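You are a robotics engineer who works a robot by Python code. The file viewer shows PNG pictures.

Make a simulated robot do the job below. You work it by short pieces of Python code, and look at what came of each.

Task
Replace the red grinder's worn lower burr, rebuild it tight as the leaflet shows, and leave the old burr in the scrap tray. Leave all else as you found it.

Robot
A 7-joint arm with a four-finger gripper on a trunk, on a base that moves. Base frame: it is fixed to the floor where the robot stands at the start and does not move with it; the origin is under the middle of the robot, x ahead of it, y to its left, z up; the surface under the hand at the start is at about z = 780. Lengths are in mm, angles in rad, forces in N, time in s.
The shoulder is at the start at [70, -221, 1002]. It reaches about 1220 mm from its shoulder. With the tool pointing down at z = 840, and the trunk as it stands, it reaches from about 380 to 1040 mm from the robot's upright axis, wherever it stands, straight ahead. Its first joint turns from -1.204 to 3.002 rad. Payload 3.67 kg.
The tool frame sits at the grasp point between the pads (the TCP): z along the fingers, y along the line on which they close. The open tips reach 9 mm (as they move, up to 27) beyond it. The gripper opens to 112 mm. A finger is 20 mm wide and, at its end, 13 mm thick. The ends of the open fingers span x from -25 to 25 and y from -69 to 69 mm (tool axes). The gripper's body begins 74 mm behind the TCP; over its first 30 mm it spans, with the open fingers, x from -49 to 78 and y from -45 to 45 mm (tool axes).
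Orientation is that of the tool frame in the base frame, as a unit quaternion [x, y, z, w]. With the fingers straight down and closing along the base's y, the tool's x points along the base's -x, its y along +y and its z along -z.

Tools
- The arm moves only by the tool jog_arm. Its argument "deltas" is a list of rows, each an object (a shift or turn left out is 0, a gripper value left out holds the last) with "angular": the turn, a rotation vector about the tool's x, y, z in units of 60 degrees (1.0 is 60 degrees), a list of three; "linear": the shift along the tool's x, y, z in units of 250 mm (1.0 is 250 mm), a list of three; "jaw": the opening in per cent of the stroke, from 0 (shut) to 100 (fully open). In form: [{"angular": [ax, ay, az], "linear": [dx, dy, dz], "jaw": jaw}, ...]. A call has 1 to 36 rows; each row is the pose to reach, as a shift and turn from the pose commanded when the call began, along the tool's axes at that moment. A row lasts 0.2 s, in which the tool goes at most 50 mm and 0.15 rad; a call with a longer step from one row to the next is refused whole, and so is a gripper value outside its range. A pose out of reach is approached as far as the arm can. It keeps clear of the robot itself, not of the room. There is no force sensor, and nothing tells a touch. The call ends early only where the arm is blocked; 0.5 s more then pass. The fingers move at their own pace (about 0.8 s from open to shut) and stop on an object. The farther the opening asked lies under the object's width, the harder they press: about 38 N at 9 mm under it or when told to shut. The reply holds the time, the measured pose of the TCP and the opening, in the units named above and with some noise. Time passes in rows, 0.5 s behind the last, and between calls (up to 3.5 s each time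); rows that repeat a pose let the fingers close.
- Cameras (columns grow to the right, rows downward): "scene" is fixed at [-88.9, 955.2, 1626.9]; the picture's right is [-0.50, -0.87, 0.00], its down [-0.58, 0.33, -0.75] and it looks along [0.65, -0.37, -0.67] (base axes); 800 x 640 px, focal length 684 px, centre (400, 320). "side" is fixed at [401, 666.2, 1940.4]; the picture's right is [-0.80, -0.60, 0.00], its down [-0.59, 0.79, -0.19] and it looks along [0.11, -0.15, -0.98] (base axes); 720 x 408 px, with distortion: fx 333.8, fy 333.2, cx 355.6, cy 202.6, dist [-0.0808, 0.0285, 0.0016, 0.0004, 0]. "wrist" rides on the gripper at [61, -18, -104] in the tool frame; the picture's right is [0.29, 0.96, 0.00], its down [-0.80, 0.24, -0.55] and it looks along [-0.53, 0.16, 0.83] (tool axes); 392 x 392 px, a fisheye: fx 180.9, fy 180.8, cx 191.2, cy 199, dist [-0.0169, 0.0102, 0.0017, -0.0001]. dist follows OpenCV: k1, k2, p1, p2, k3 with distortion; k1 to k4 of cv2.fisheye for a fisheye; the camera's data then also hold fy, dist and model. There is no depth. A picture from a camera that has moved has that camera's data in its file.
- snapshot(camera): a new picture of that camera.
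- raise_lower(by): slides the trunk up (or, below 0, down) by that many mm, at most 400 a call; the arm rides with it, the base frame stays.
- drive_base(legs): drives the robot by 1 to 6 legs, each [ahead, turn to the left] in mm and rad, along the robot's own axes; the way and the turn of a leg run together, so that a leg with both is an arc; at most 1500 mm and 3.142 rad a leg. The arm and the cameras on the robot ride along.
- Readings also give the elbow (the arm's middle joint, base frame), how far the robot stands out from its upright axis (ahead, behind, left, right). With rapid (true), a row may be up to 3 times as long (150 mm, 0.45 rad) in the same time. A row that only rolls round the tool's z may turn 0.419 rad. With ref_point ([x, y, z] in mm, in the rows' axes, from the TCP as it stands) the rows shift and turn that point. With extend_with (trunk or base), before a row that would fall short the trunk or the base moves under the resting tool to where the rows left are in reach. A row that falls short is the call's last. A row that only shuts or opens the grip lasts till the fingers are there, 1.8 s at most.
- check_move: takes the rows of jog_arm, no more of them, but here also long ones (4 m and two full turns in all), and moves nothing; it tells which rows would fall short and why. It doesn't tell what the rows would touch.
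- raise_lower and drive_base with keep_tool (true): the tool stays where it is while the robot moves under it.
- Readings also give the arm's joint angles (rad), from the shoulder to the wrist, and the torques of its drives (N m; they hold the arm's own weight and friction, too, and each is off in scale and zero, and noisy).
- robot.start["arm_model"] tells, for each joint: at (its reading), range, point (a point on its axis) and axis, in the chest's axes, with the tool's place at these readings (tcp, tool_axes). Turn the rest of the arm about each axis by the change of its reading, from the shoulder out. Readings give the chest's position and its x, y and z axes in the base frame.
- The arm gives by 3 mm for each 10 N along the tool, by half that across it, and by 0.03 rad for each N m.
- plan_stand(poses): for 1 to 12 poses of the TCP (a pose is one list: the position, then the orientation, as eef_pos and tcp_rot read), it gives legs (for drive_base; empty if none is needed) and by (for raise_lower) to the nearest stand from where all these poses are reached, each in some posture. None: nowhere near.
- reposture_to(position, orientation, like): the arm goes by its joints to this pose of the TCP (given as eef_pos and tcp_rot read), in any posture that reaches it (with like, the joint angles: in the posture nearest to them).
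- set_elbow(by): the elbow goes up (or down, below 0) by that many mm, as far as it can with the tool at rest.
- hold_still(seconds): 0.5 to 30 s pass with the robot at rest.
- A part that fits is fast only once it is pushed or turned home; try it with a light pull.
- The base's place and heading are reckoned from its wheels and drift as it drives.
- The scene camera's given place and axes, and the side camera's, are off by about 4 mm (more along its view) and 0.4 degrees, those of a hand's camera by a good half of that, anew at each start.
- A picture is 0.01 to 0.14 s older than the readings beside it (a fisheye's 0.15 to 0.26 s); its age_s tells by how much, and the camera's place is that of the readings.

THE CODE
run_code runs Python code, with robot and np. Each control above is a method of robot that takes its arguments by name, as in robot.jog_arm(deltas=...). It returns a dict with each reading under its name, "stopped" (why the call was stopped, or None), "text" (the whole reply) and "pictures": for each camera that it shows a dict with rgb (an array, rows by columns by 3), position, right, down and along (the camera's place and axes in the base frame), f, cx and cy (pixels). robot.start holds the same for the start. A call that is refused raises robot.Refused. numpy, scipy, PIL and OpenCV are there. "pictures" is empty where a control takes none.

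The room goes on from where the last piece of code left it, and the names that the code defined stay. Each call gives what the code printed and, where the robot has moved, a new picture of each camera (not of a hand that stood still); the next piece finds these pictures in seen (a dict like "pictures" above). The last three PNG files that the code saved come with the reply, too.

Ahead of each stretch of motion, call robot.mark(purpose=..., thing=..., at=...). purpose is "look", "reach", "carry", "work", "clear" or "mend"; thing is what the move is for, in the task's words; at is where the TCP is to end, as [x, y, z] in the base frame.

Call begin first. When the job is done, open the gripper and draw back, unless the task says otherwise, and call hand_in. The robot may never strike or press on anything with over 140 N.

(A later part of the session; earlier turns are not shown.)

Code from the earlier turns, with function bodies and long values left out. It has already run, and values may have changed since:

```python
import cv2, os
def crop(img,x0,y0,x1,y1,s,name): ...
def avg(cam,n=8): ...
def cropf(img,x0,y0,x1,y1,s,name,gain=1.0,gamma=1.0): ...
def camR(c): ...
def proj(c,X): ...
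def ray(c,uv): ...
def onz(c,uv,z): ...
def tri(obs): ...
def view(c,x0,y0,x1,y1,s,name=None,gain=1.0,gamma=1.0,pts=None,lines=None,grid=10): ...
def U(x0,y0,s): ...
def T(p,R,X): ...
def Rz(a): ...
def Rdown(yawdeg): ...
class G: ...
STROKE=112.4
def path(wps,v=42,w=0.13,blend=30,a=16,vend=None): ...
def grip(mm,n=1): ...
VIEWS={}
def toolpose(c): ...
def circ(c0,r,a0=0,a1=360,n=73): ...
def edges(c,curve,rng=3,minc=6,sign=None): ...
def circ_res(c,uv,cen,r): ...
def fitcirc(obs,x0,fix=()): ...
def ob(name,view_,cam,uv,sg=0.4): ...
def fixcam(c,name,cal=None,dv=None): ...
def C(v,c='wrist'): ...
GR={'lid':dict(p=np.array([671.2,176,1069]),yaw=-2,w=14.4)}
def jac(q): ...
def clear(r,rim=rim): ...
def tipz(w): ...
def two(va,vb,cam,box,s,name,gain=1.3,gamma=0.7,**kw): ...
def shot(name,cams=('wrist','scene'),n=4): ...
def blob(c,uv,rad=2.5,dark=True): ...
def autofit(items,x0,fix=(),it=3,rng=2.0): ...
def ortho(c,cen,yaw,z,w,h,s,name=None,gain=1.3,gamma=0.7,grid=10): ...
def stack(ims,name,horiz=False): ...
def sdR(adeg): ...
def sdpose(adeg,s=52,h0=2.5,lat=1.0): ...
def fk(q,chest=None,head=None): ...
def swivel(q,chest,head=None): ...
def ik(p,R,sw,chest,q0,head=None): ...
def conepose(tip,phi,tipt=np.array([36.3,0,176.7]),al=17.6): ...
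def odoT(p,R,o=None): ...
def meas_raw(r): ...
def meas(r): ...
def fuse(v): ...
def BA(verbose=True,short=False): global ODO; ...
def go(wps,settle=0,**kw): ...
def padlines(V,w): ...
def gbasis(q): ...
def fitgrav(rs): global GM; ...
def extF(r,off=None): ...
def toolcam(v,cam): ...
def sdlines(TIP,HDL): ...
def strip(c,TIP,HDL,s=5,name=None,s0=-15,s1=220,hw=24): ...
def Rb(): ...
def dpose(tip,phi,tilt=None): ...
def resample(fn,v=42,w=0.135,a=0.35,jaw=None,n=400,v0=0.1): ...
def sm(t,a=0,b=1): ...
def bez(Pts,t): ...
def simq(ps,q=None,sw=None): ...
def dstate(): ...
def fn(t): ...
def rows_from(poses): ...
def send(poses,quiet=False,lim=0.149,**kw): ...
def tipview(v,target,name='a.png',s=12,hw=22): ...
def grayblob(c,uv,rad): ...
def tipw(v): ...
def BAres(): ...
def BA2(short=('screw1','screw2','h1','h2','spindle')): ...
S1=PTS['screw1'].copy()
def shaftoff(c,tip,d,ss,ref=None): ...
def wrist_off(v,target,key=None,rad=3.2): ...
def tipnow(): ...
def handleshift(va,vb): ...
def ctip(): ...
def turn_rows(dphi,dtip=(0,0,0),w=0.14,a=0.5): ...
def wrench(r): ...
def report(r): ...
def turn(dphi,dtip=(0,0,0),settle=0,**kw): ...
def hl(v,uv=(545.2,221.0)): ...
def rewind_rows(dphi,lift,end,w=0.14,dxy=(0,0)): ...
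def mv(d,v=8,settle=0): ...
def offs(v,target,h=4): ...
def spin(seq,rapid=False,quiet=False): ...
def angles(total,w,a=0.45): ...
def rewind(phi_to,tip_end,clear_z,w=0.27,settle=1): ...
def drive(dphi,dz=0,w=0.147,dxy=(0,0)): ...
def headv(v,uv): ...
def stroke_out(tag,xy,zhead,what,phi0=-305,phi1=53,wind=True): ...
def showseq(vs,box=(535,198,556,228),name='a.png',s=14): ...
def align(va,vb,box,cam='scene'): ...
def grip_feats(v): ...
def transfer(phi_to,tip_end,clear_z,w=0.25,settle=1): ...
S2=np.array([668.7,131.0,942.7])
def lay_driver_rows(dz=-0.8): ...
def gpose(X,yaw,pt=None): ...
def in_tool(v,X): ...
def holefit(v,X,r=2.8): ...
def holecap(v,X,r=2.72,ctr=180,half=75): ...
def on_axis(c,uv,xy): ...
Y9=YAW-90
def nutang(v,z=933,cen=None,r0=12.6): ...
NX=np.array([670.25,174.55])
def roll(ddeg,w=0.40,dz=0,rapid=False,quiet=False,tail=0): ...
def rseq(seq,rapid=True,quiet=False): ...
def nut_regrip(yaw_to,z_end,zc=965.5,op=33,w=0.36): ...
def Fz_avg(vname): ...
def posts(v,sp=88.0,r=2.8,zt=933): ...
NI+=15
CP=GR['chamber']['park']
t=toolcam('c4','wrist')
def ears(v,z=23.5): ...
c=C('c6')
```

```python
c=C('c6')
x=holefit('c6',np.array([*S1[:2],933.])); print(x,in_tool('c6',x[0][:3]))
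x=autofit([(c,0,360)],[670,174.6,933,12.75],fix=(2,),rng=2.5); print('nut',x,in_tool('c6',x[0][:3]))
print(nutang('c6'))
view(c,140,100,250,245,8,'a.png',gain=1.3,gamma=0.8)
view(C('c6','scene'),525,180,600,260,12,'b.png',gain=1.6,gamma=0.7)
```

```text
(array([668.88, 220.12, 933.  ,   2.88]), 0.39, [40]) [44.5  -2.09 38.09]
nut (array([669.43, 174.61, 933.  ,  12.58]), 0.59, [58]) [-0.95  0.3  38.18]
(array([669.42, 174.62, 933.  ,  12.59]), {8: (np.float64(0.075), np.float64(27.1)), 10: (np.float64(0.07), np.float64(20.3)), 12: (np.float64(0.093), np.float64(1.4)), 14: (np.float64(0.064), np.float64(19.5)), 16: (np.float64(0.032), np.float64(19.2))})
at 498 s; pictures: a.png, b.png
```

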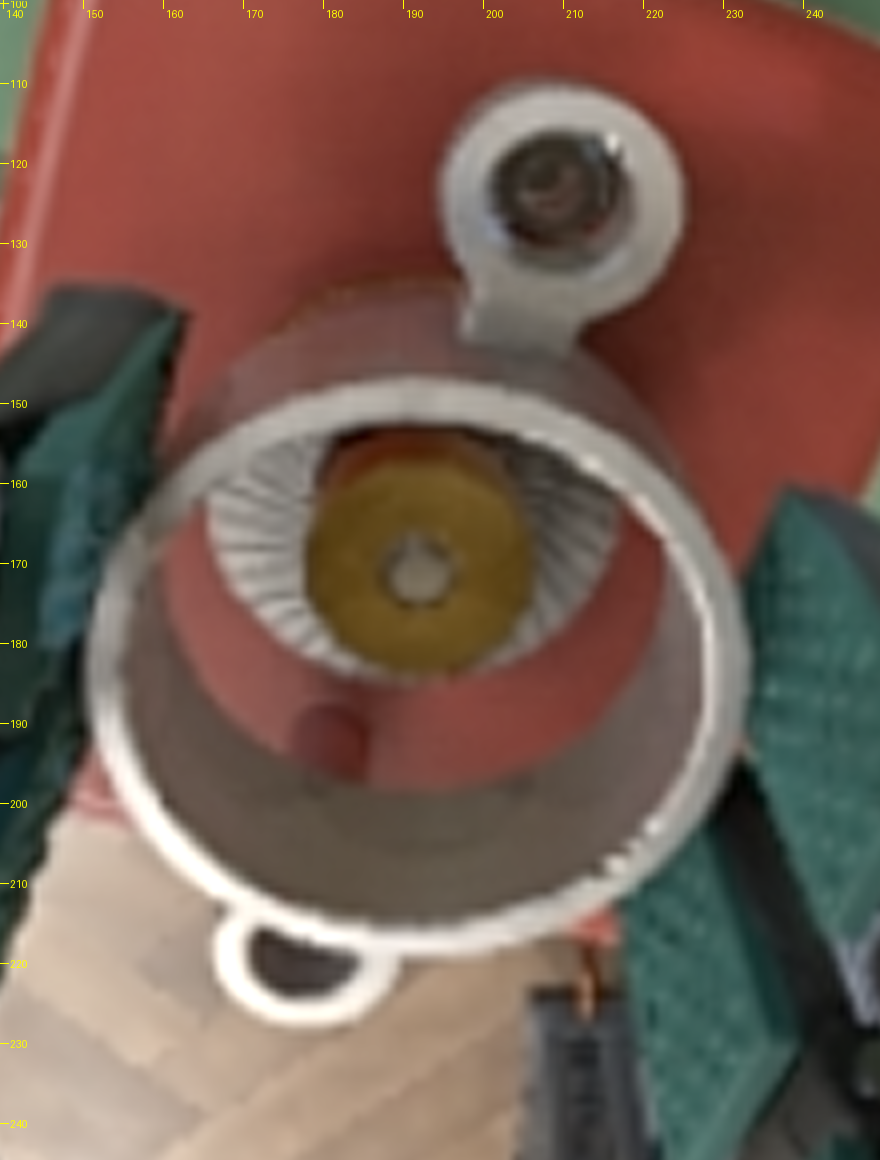

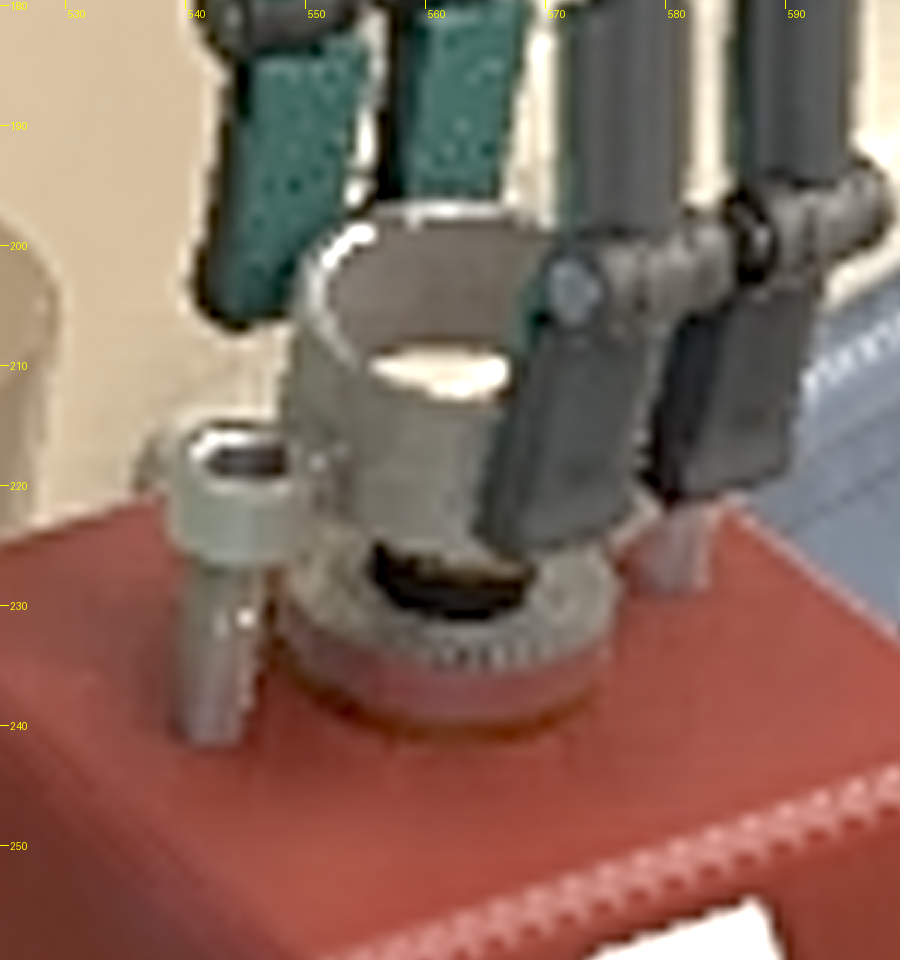

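```python
t=toolcam('c6','wrist')
a=view(t,192,106,228,142,24,None,gain=2.2,gamma=0.8,grid=5)
b=view(t,192,106,228,142,24,None,gain=2.2,gamma=0.8,grid=5,lines=[circ([43.3,0,38.1],2.8),circ([43.3,0,38.1],6),circ([43.43,-0.2,23.5],6.4)])
stack([a,b],'a.png',True)
def shift(k0,k1,box):
    x0,y0,x1,y1=box; g=lambda k:cv2.cvtColor(np.asarray(VIEWS[k]['scene']['rgb'],np.float32),cv2.COLOR_RGB2GRAY)[y0:y1,x0:x1]
    W=np.eye(2,3,dtype=np.float32); cc,W=cv2.findTransformECC(g(k0),g(k1),W,cv2.MOTION_TRANSLATION,(3,100,1e-5),None,1); return W[:,2].round(2),round(cc,3)
for box in ((503,225,535,285),(525,270,560,312),(565,252,615,300)): print(shift('u3','c6',box))
```

```text
(array([ 0.04, -0.1 ], dtype=float32), 0.978)
(array([-0.2 ,  0.09], dtype=float32), 0.95)
(array([0.11, 0.12], dtype=float32), 0.946)
at 498 s; pictures: a.png
```

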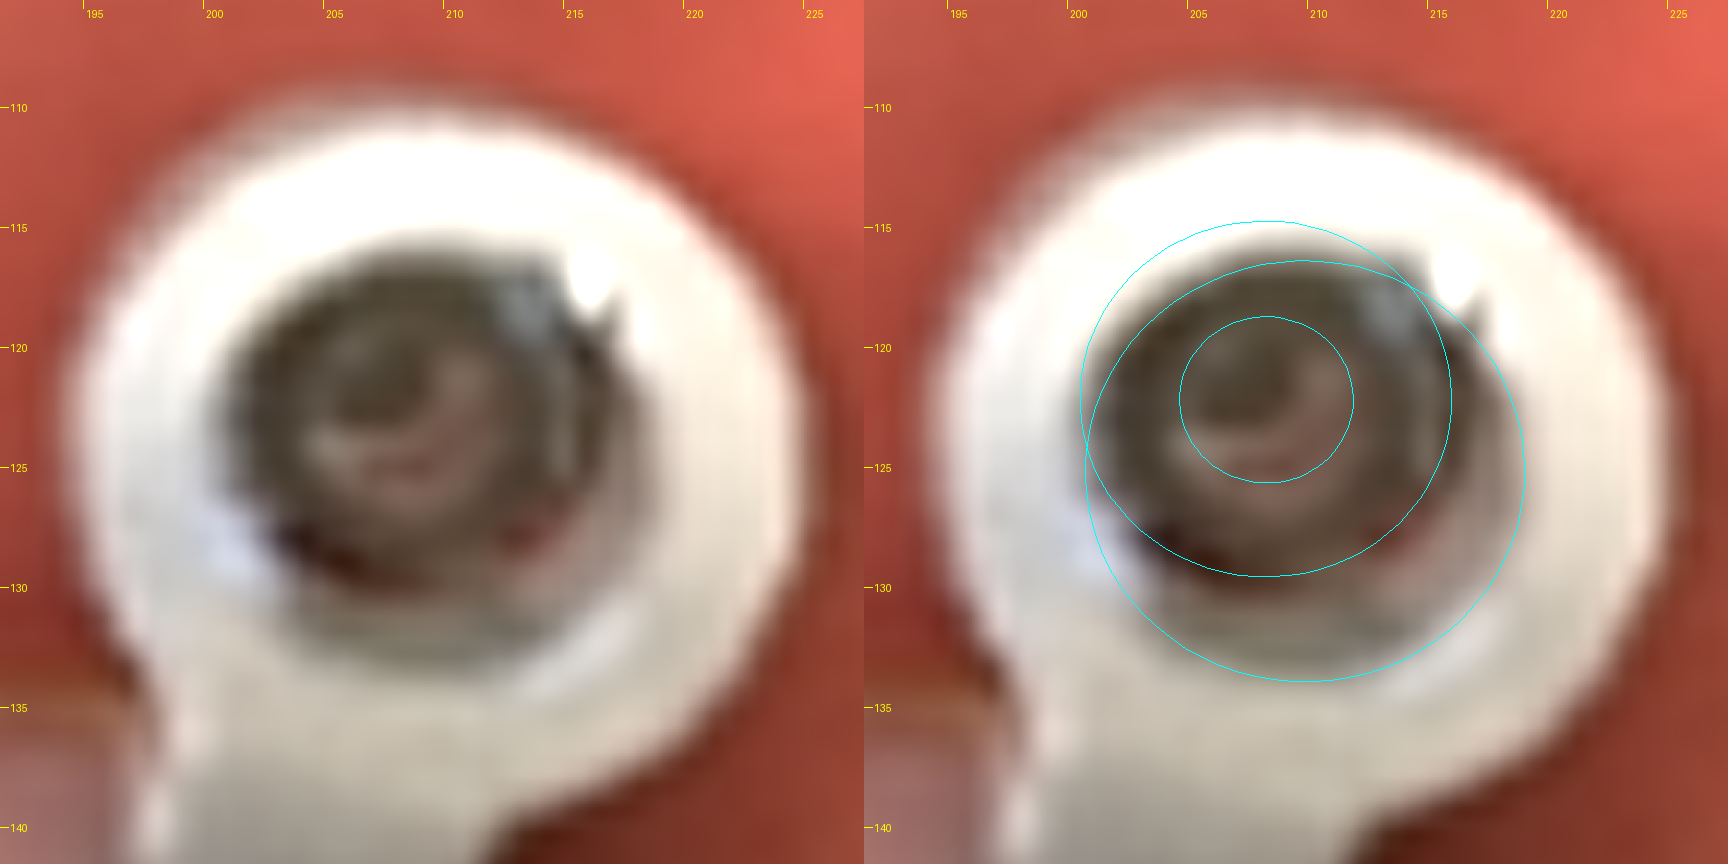

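```python
r=go([((670.7,174.2,970.5),None,None),((670.7,174.2,963),None,None)],v=4,blend=1,settle=0)
if wrench(r)[2]<2:
    r=go([((670.7,174.2,938),None,None,9),((670.7,174.2,933.3),None,None,3)],settle=1)
v=shot('c7',('wrist','scene'),n=6)
try: print(posts('c7'))
except Exception as e: print(e)
stack([view(C(k),140,100,250,245,6,None,gain=1.3,gamma=0.8) for k in ('c2','c7')],'a.png',True)
view(C('c7','scene'),525,180,600,260,12,'b.png',gain=1.6,gamma=0.7)
```

```text
t 499.2  cmd [670.7 174.2 927.5] meas [670.95 174.37 927.5 ] rot [-3.  0.  4.] w 58.0 F [-0.2  0.  -1.8] Mz 0.0 
      q [1.967, 0.892, 0.93, 2.018, 1.66, 1.178, -0.36] elbow [464.3, -218.7, 1365.7] 1251.2
t 500.5  cmd [670.7 174.2 897.8] meas [670.55 173.57 900.5 ] rot [-0. -3.  4.] w 58.0 F [1.1 0.9 2.1] Mz -0.1 
      q [1.932, 0.881, 0.913, 2.009, 1.628, 1.14, -0.349] elbow [470.2, -215.6, 1354.1] 1251.3
(array([-0.32,  0.12,  2.65]), 0.15)
at 501 s; pictures: scene, wrist, side, a.png, b.png
```

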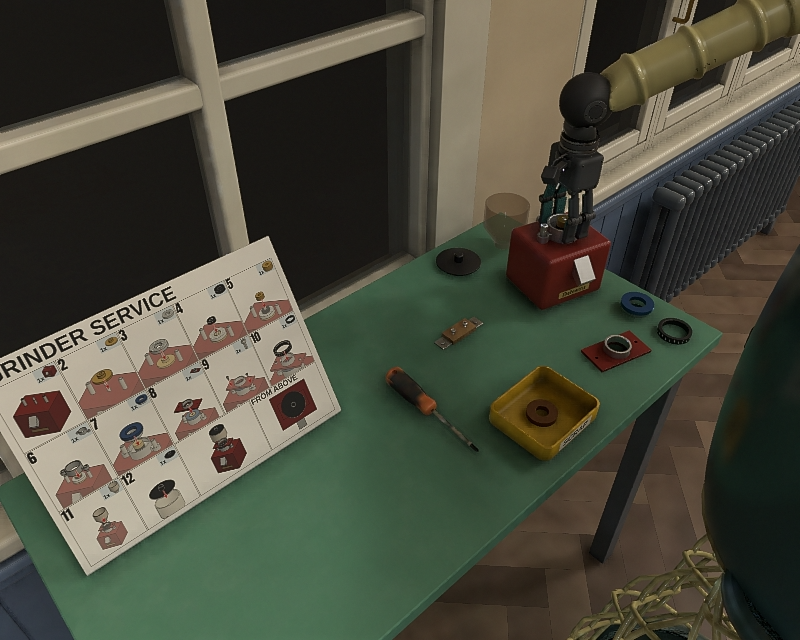

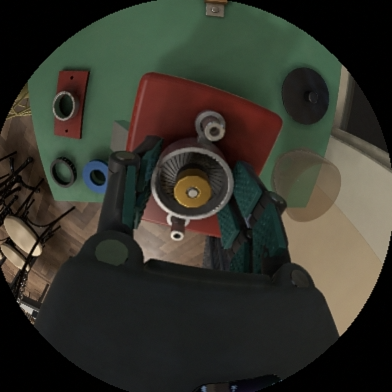

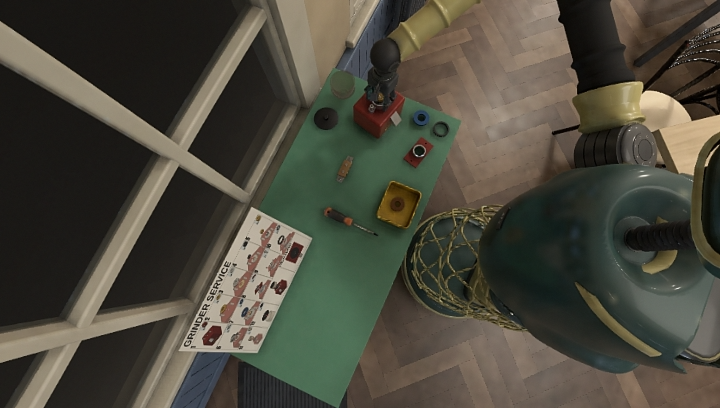

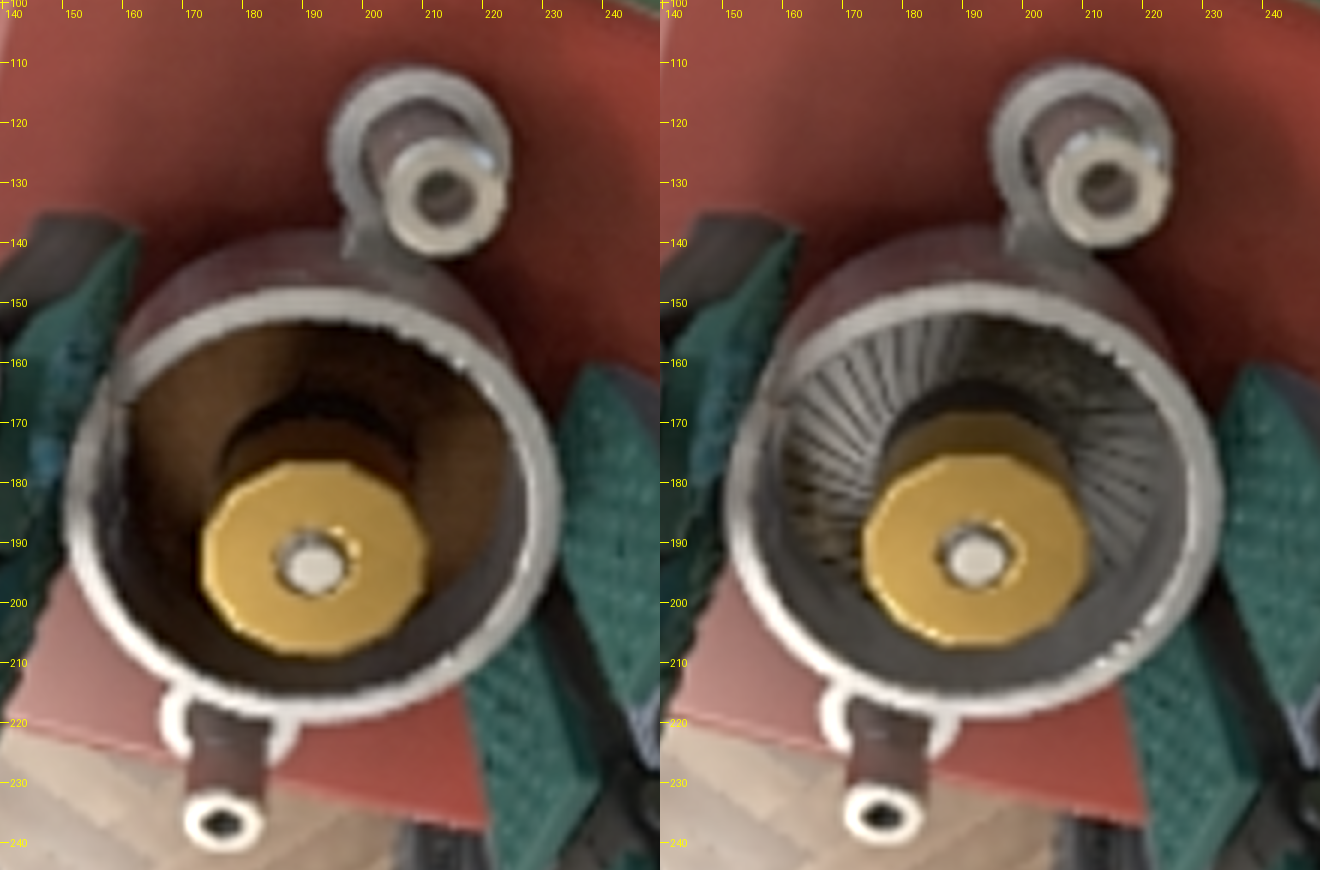

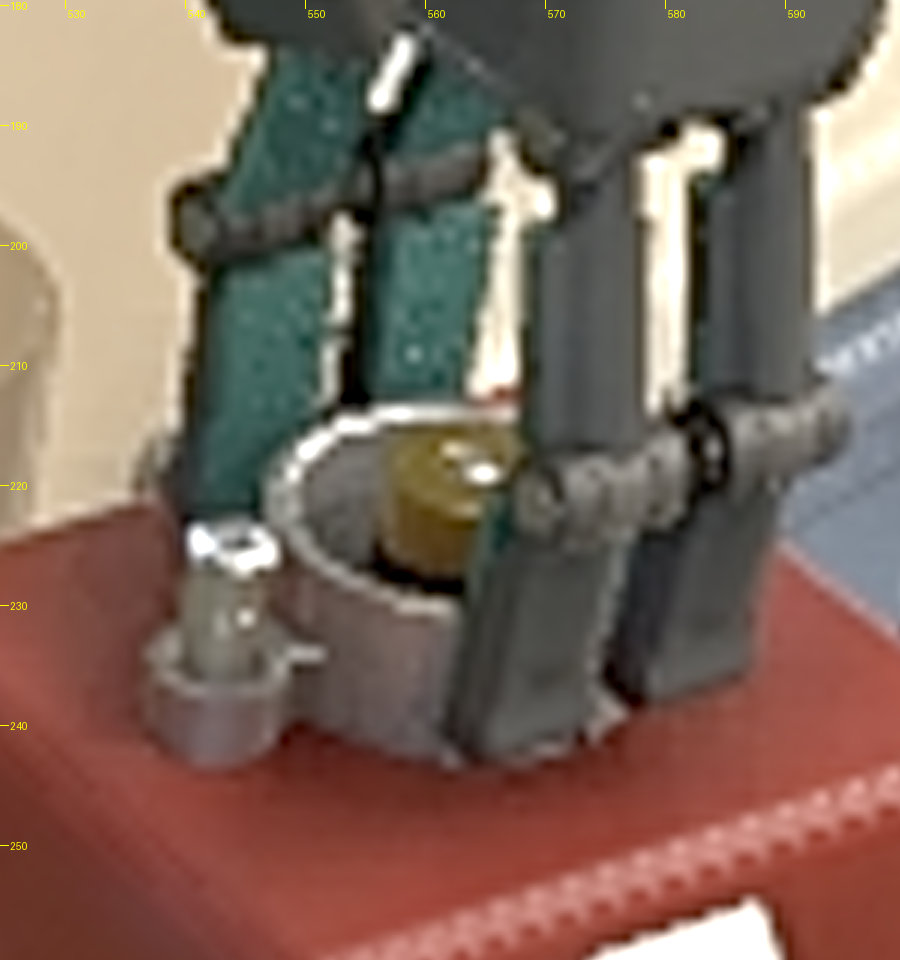

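```python
robot.mark(purpose='clear',thing='grinding chamber',at=[670.7,174.2,985])
G.cp=np.array([0,0,24.])
send([(G.p+[0,0,1.5],G.R,G.jaw),(G.p+[0,0,1.5],G.R,70/STROKE*100)])
UP=GR['upper']['park']
robot.mark(purpose='reach',thing='upper burr',at=UP.tolist())
r=go([((670.7,174.2,985),None,70),((535,85.5,985),None,70),((535,85.5,840),None,70),((535,85.5,817.5),None,70,12)],blend=35,settle=1)
v=shot('u4',('wrist','scene'),n=6)
for k in ('u2','u4'):
    t=toolcam(k,'wrist'); print(autofit([(t,0,360)],[-1.5,0,19,30],fix=(2,),rng=2.5),autofit([(t,0,360)],[-1.5,0,19,15.3],fix=(2,),rng=2.0))
stack([view(C(k),140,130,250,230,6,None,gain=1.3,gamma=0.8) for k in ('u2','u4')],'a.png',True)
stack([view(C(k,'scene'),530,205,595,250,12,None,gain=1.4,gamma=0.8) for k in ('u3','u4')],'b.png',True)
```

```text
t 501.2  cmd [670.7 174.2 910.8] meas [670.25 172.77 911.3 ] rot [0. 0. 4.] w 70.1 F [-0.4 -0.1 -0.9] Mz 0.06 
      q [1.932, 0.881, 0.913, 2.009, 1.628, 1.14, -0.351] elbow [468.4, -215.3, 1352.9] 1251.1
t 504.2  cmd [535.   85.5 793.5] meas [535.52  85.31 792.4 ] rot [0. 0. 4.] w 70.1 F [-0.7  0.1 -1.1] Mz 0.12 
      q [1.848, 1.107, 0.728, 2.244, 1.276, 1.037, -0.222] elbow [394.5, -299.1, 1292.2] 1248.7
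(array([-1.65, -0.25, 19.  , 29.93]), 0.38, [58]) (array([-1.64, -0.21, 19.  , 15.27]), 0.16, [60])
(array([-1.53, -0.8 , 19.  , 29.4 ]), 0.17, [60]) (array([-1.56, -0.78, 19.  , 14.99]), 0.13, [60])
at 504 s; pictures: scene, wrist, side, a.png, b.png
```

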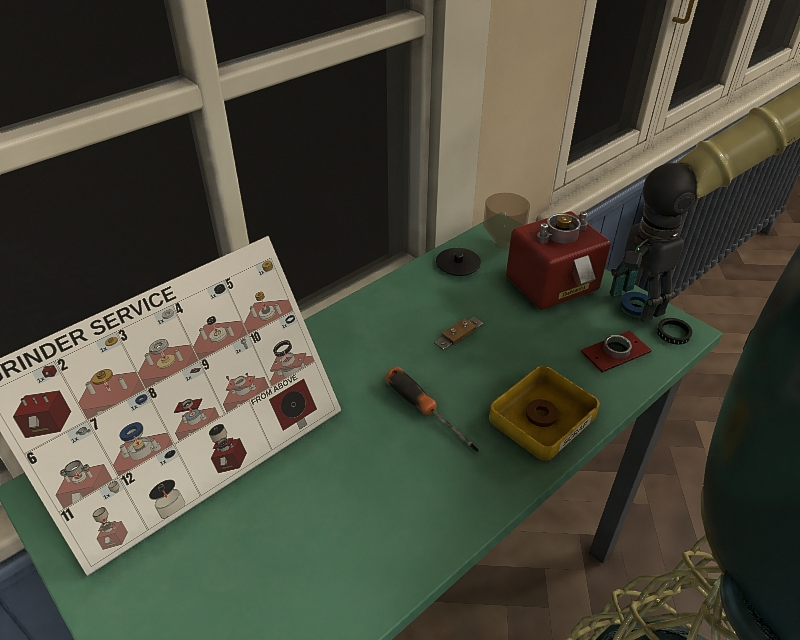

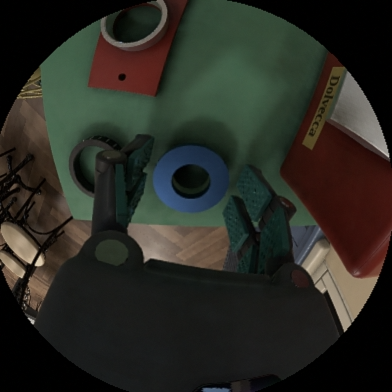

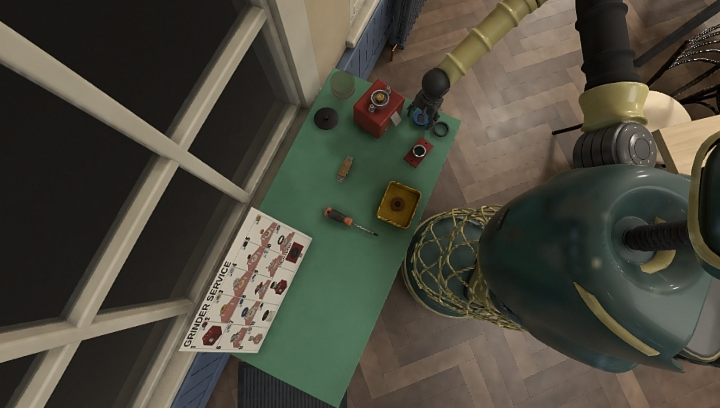

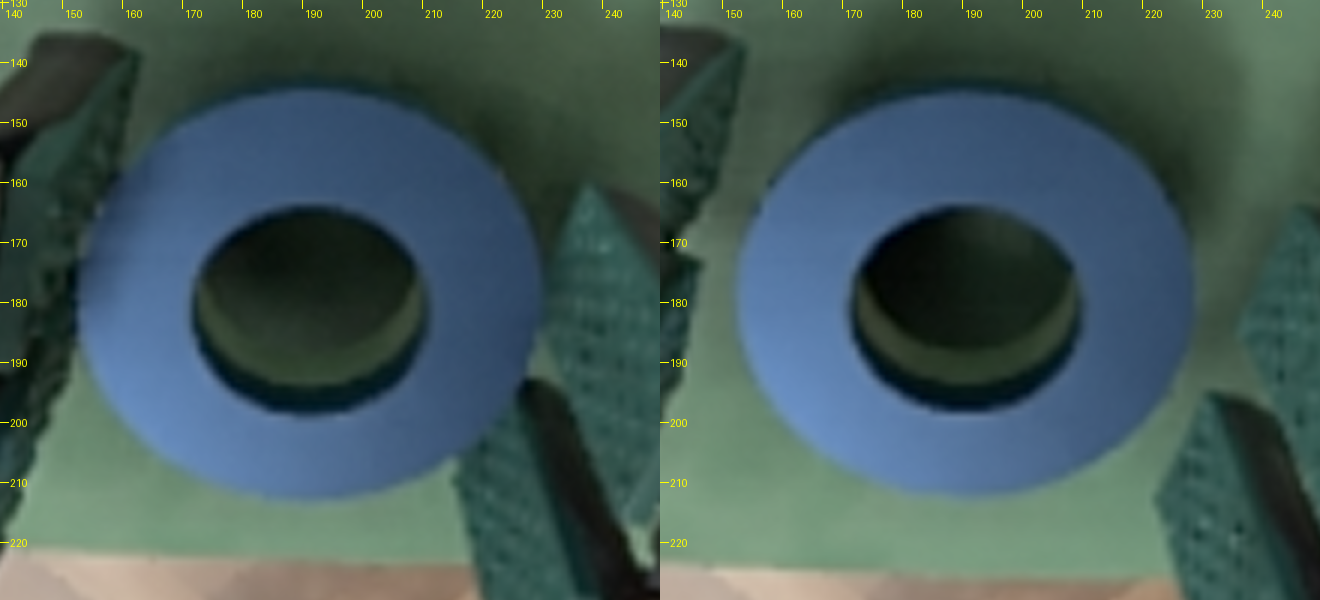

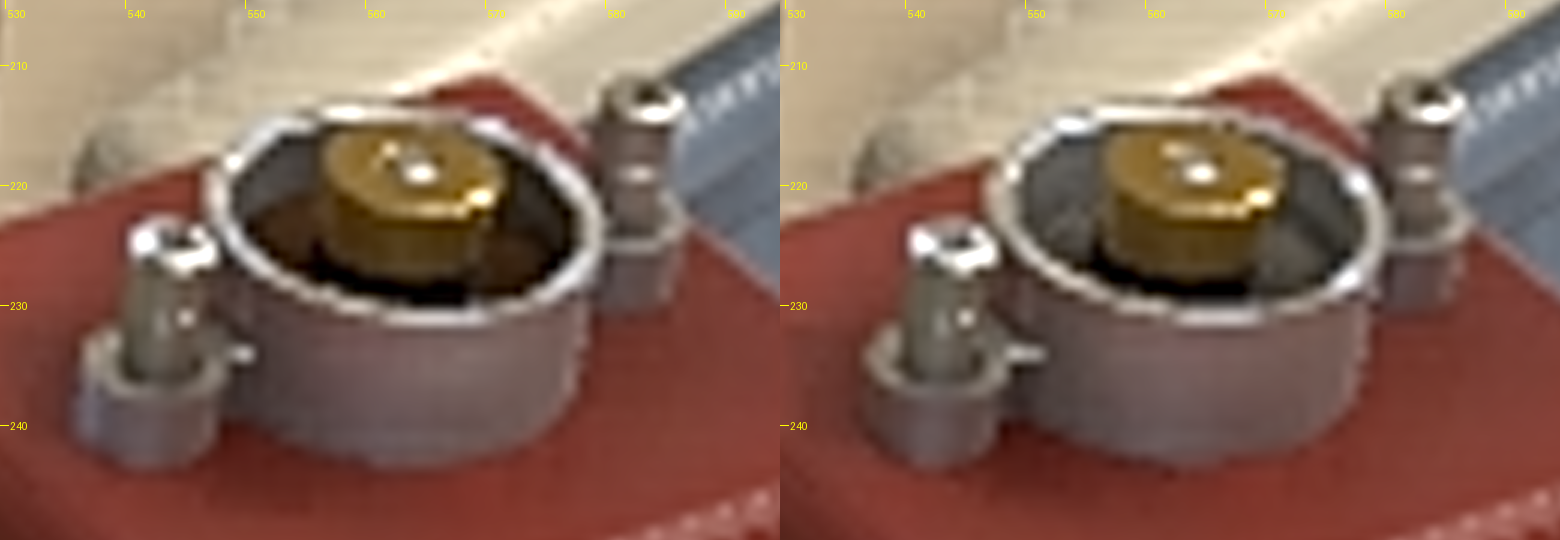

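```python
send([(G.p+[-0.3,-0.9,0],G.R,G.jaw),(G.p+[-0.3,-0.9,0],G.R,50/STROKE*100)])
robot.mark(purpose='carry',thing='upper burr',at=[670.5,174.8,952.6])
G.cp=np.array([0,0,35.])
r=go([((*G.p[:2],995),None,None),((670.5,174.8,995),None,None),((670.5,174.8,973),None,None,14)],blend=25,settle=2)
v=shot('u5',('wrist','scene'),n=6); print(posts('u5'))
t=toolcam('u5','wrist'); print(autofit([(t,0,360)],[-1.5,0,19,30],fix=(2,),rng=2.5),autofit([(t,0,360)],[-1,0,18,15],fix=(3,),rng=2.0))
view(C('u5'),140,100,250,245,8,'a.png',gain=1.3,gamma=0.8)
```

```text
t 505.2  cmd [534.7  84.6 793.5] meas [533.92  85.71 791.2 ] rot [0. 0. 7.] w 57.9 F [-0.9 -0.1 -2.5] Mz 0.07 
      q [1.833, 1.117, 0.747, 2.246, 1.272, 1.047, -0.229] elbow [390.9, -299.7, 1288.4] 1248.8
t 508.0  cmd [670.5 174.8 938. ] meas [671.1  175.22 938.4 ] rot [ 1. -1.  7.] w 57.9 F [ 0.1  0.2 -2. ] Mz 0.08 
      q [1.99, 0.89, 0.929, 2.019, 1.682, 1.185, -0.367] elbow [461.3, -220.0, 1371.7] 1248.5
(array([-2.05, -0.57, 42.24]), 0.15)
(array([-1.31, -0.3 , 19.  , 30.26]), 0.66, [53]) (array([-0.22, -0.57, 16.11, 15.  ]), 0.39, [58])
at 508 s; pictures: scene, wrist, side, a.png
```

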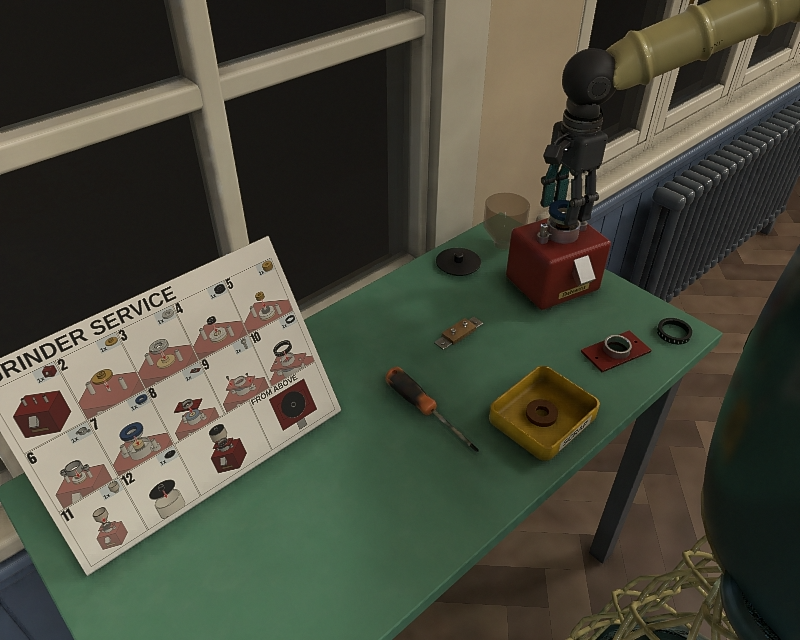

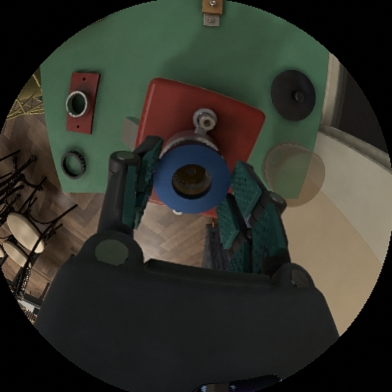

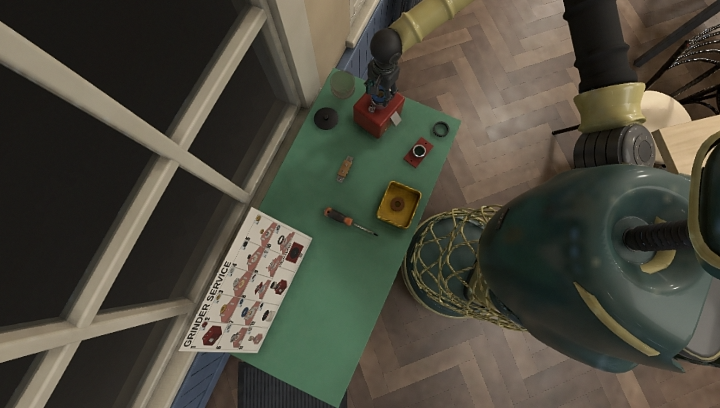

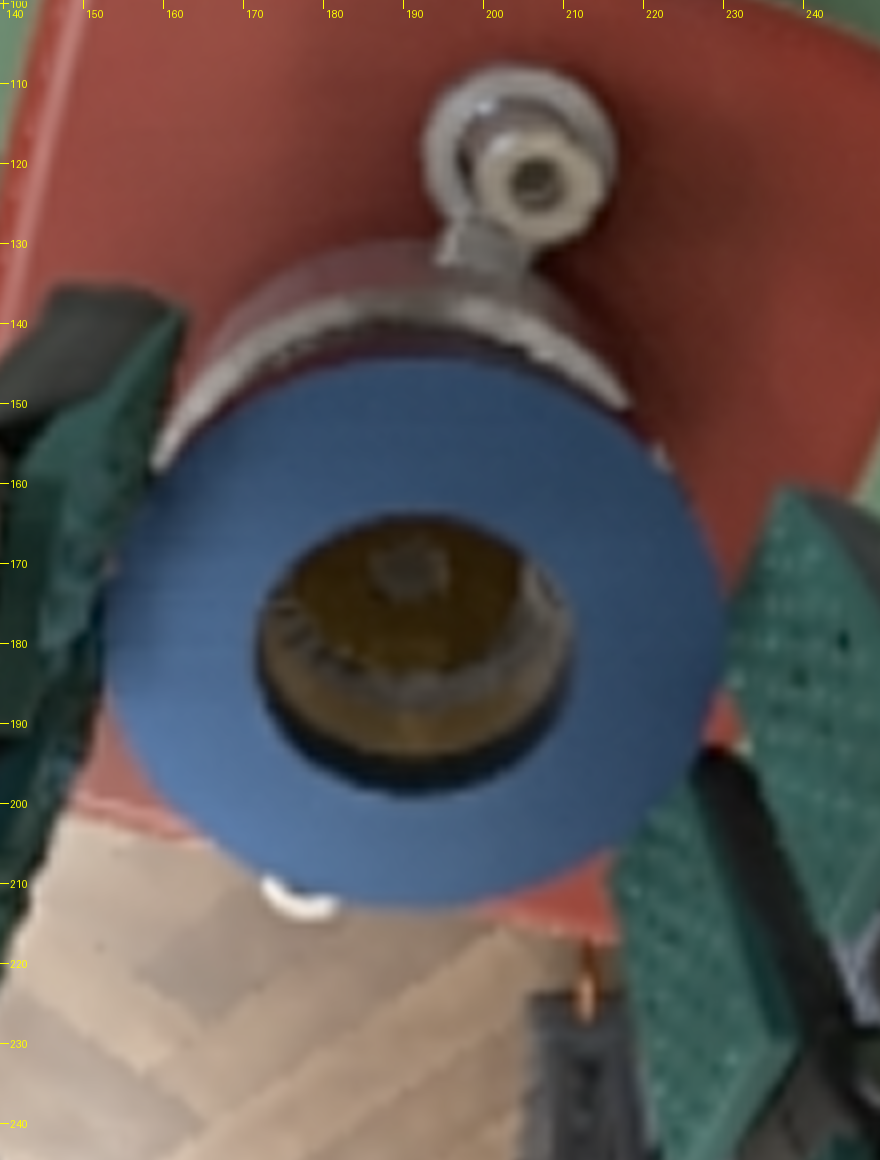

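```python
r=go([((670.4,174.0,959.5),None,None)],v=5,settle=0)
if wrench(r)[2]<2:
    r=go([((670.4,174.0,953),None,None,5),((670.4,174.0,949.5),None,None,3)],settle=2)
v=shot('u6',('wrist','scene'),n=6)
try: print(posts('u6'))
except Exception as e: print(e)
print([k for k in VIEWS if k.startswith(('up','p'))])
view(C('u6'),140,100,250,245,7,'a.png',gain=1.3,gamma=0.8)
view(C('u6','scene'),525,180,600,260,12,'b.png',gain=1.6,gamma=0.7)
```

```text
t 508.9  cmd [670.4 174.  924.5] meas [670.3  173.92 923.8 ] rot [ 1. -1.  7.] w 57.9 F [-0.3 -0.4 -3.3] Mz 0.03 
      q [1.974, 0.888, 0.92, 2.019, 1.665, 1.168, -0.361] elbow [462.5, -217.7, 1365.3] 1248.4
t 510.0  cmd [670.4 174.  914.5] meas [670.5  174.52 917.5 ] rot [ 1. -1.  7.] w 57.9 F [-0.2  1.5  2.8] Mz -0.04 
      q [1.963, 0.885, 0.915, 2.016, 1.656, 1.155, -0.36] elbow [465.1, -217.0, 1365.2] 1248.5
(array([-1.18, -0.07, 18.66]), 0.07)
['pre_drive', 'p1a', 'p1b', 'p1c', 'p1d', 'p2a', 'p2b', 'p2c', 'p2d', 'pl0', 'pl1', 'pl2', 'pl3']
at 510 s; pictures: scene, wrist, side, a.png, b.png
```

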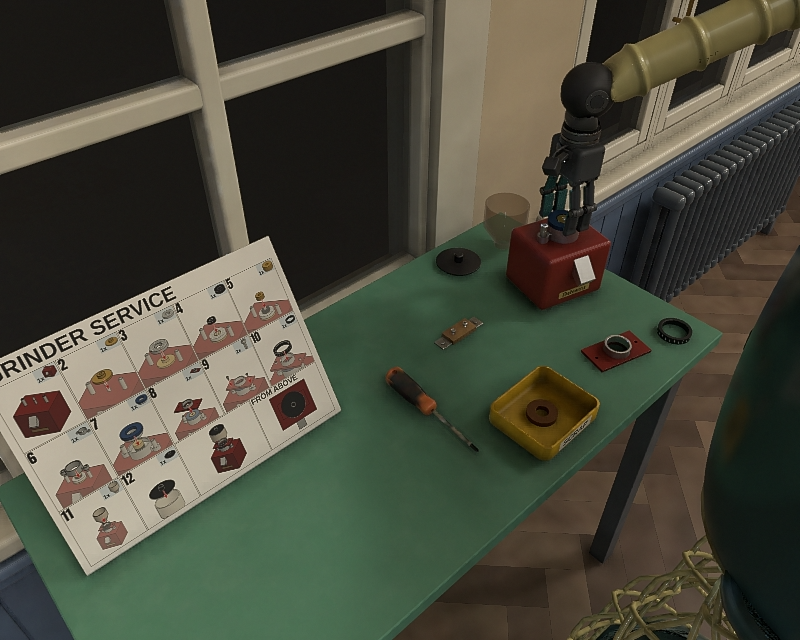

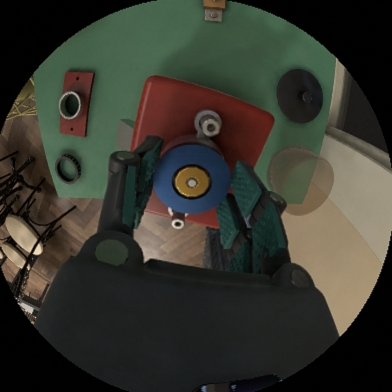

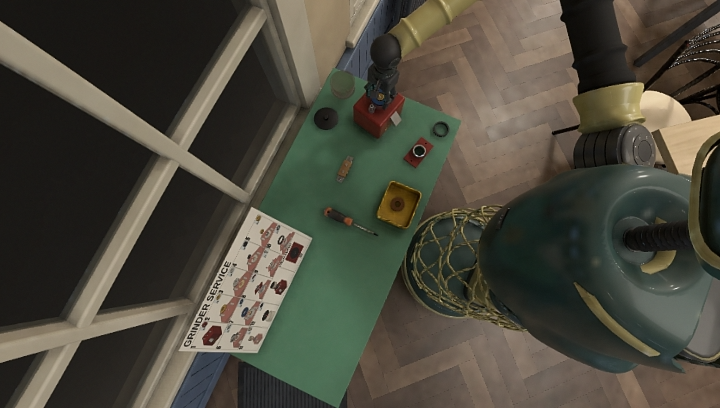

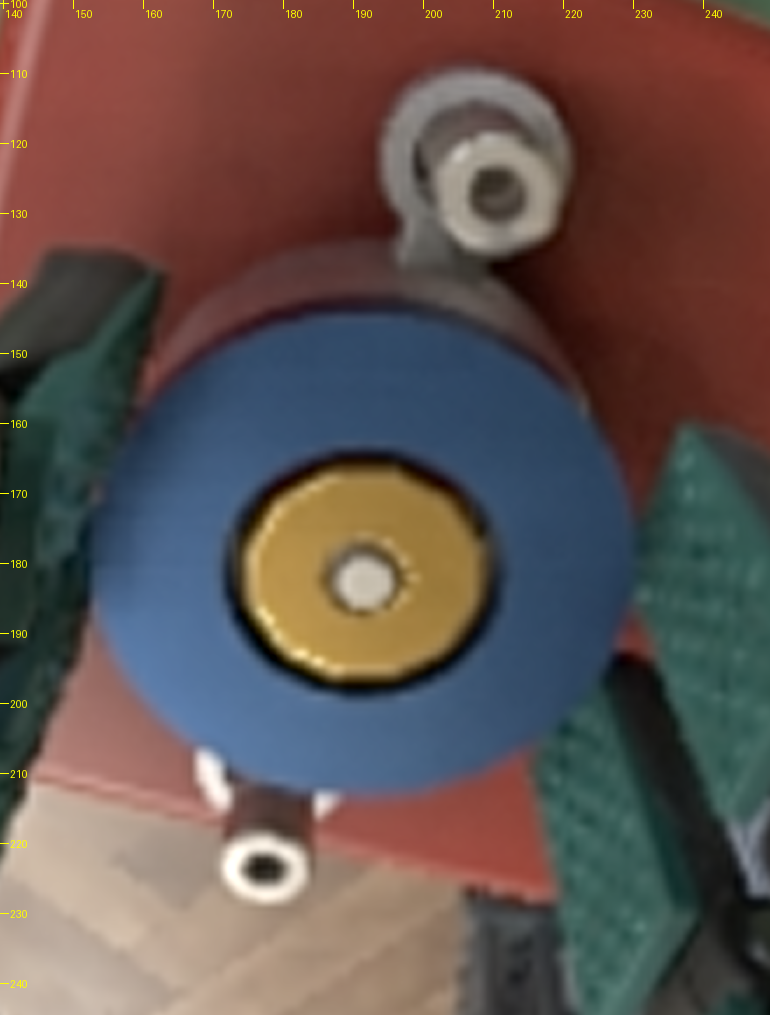

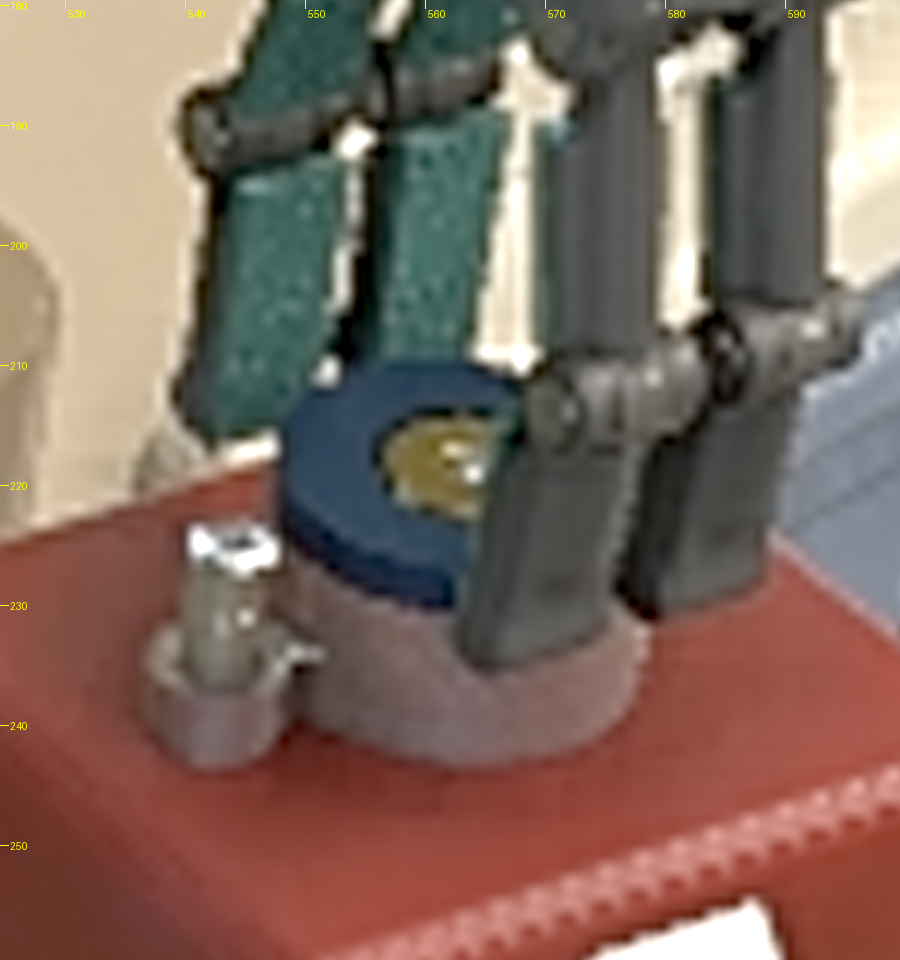

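```python
ks=list(VIEWS); i=ks.index('u1'); print(ks[i-8:i])
kb=ks[i-1]
stack([view(C(k),140,100,250,245,6,None,gain=1.3,gamma=0.8) for k in (kb,'u6')],'a.png',True)
PP=GR['plate']['park']; print(PP)
for k in ('u6','u5','c7','b3'):
    c=C(k); print(k,autofit([(c,0,360)],[465.9,196.3,799.5,23.2],fix=(2,),rng=2.5))
ims=[ortho(C(k),PP[:2],0,785.6,80,130,5,None) for k in ('u6','u4','c5')]+[ortho(C('u6','scene'),PP[:2],0,785.6,80,130,5,None)]
stack(ims,'b.png',True)
stack([view(C(k),130,90,260,230,5,None,gain=1.3,gamma=0.8) for k in ('pl0','pl1','pl2')],'c.png',True)
```

```text
['pl0', 'pl1', 'pl2', 'pl3', 'ub0', 'ub1', 'ub2', 'ub3']
[465.9 196.3 814. ]
u6 (array([467.07, 195.42, 799.5 ,  19.33]), 0.85, [60])
u5 (array([466.33, 195.83, 799.5 ,  19.43]), 0.81, [60])
c7 (array([466.86, 196.49, 799.5 ,  19.19]), 0.63, [57])
b3 (array([467.03, 196.6 , 799.5 ,  19.25]), 0.83, [60])
at 510 s; pictures: a.png, b.png, c.png
```

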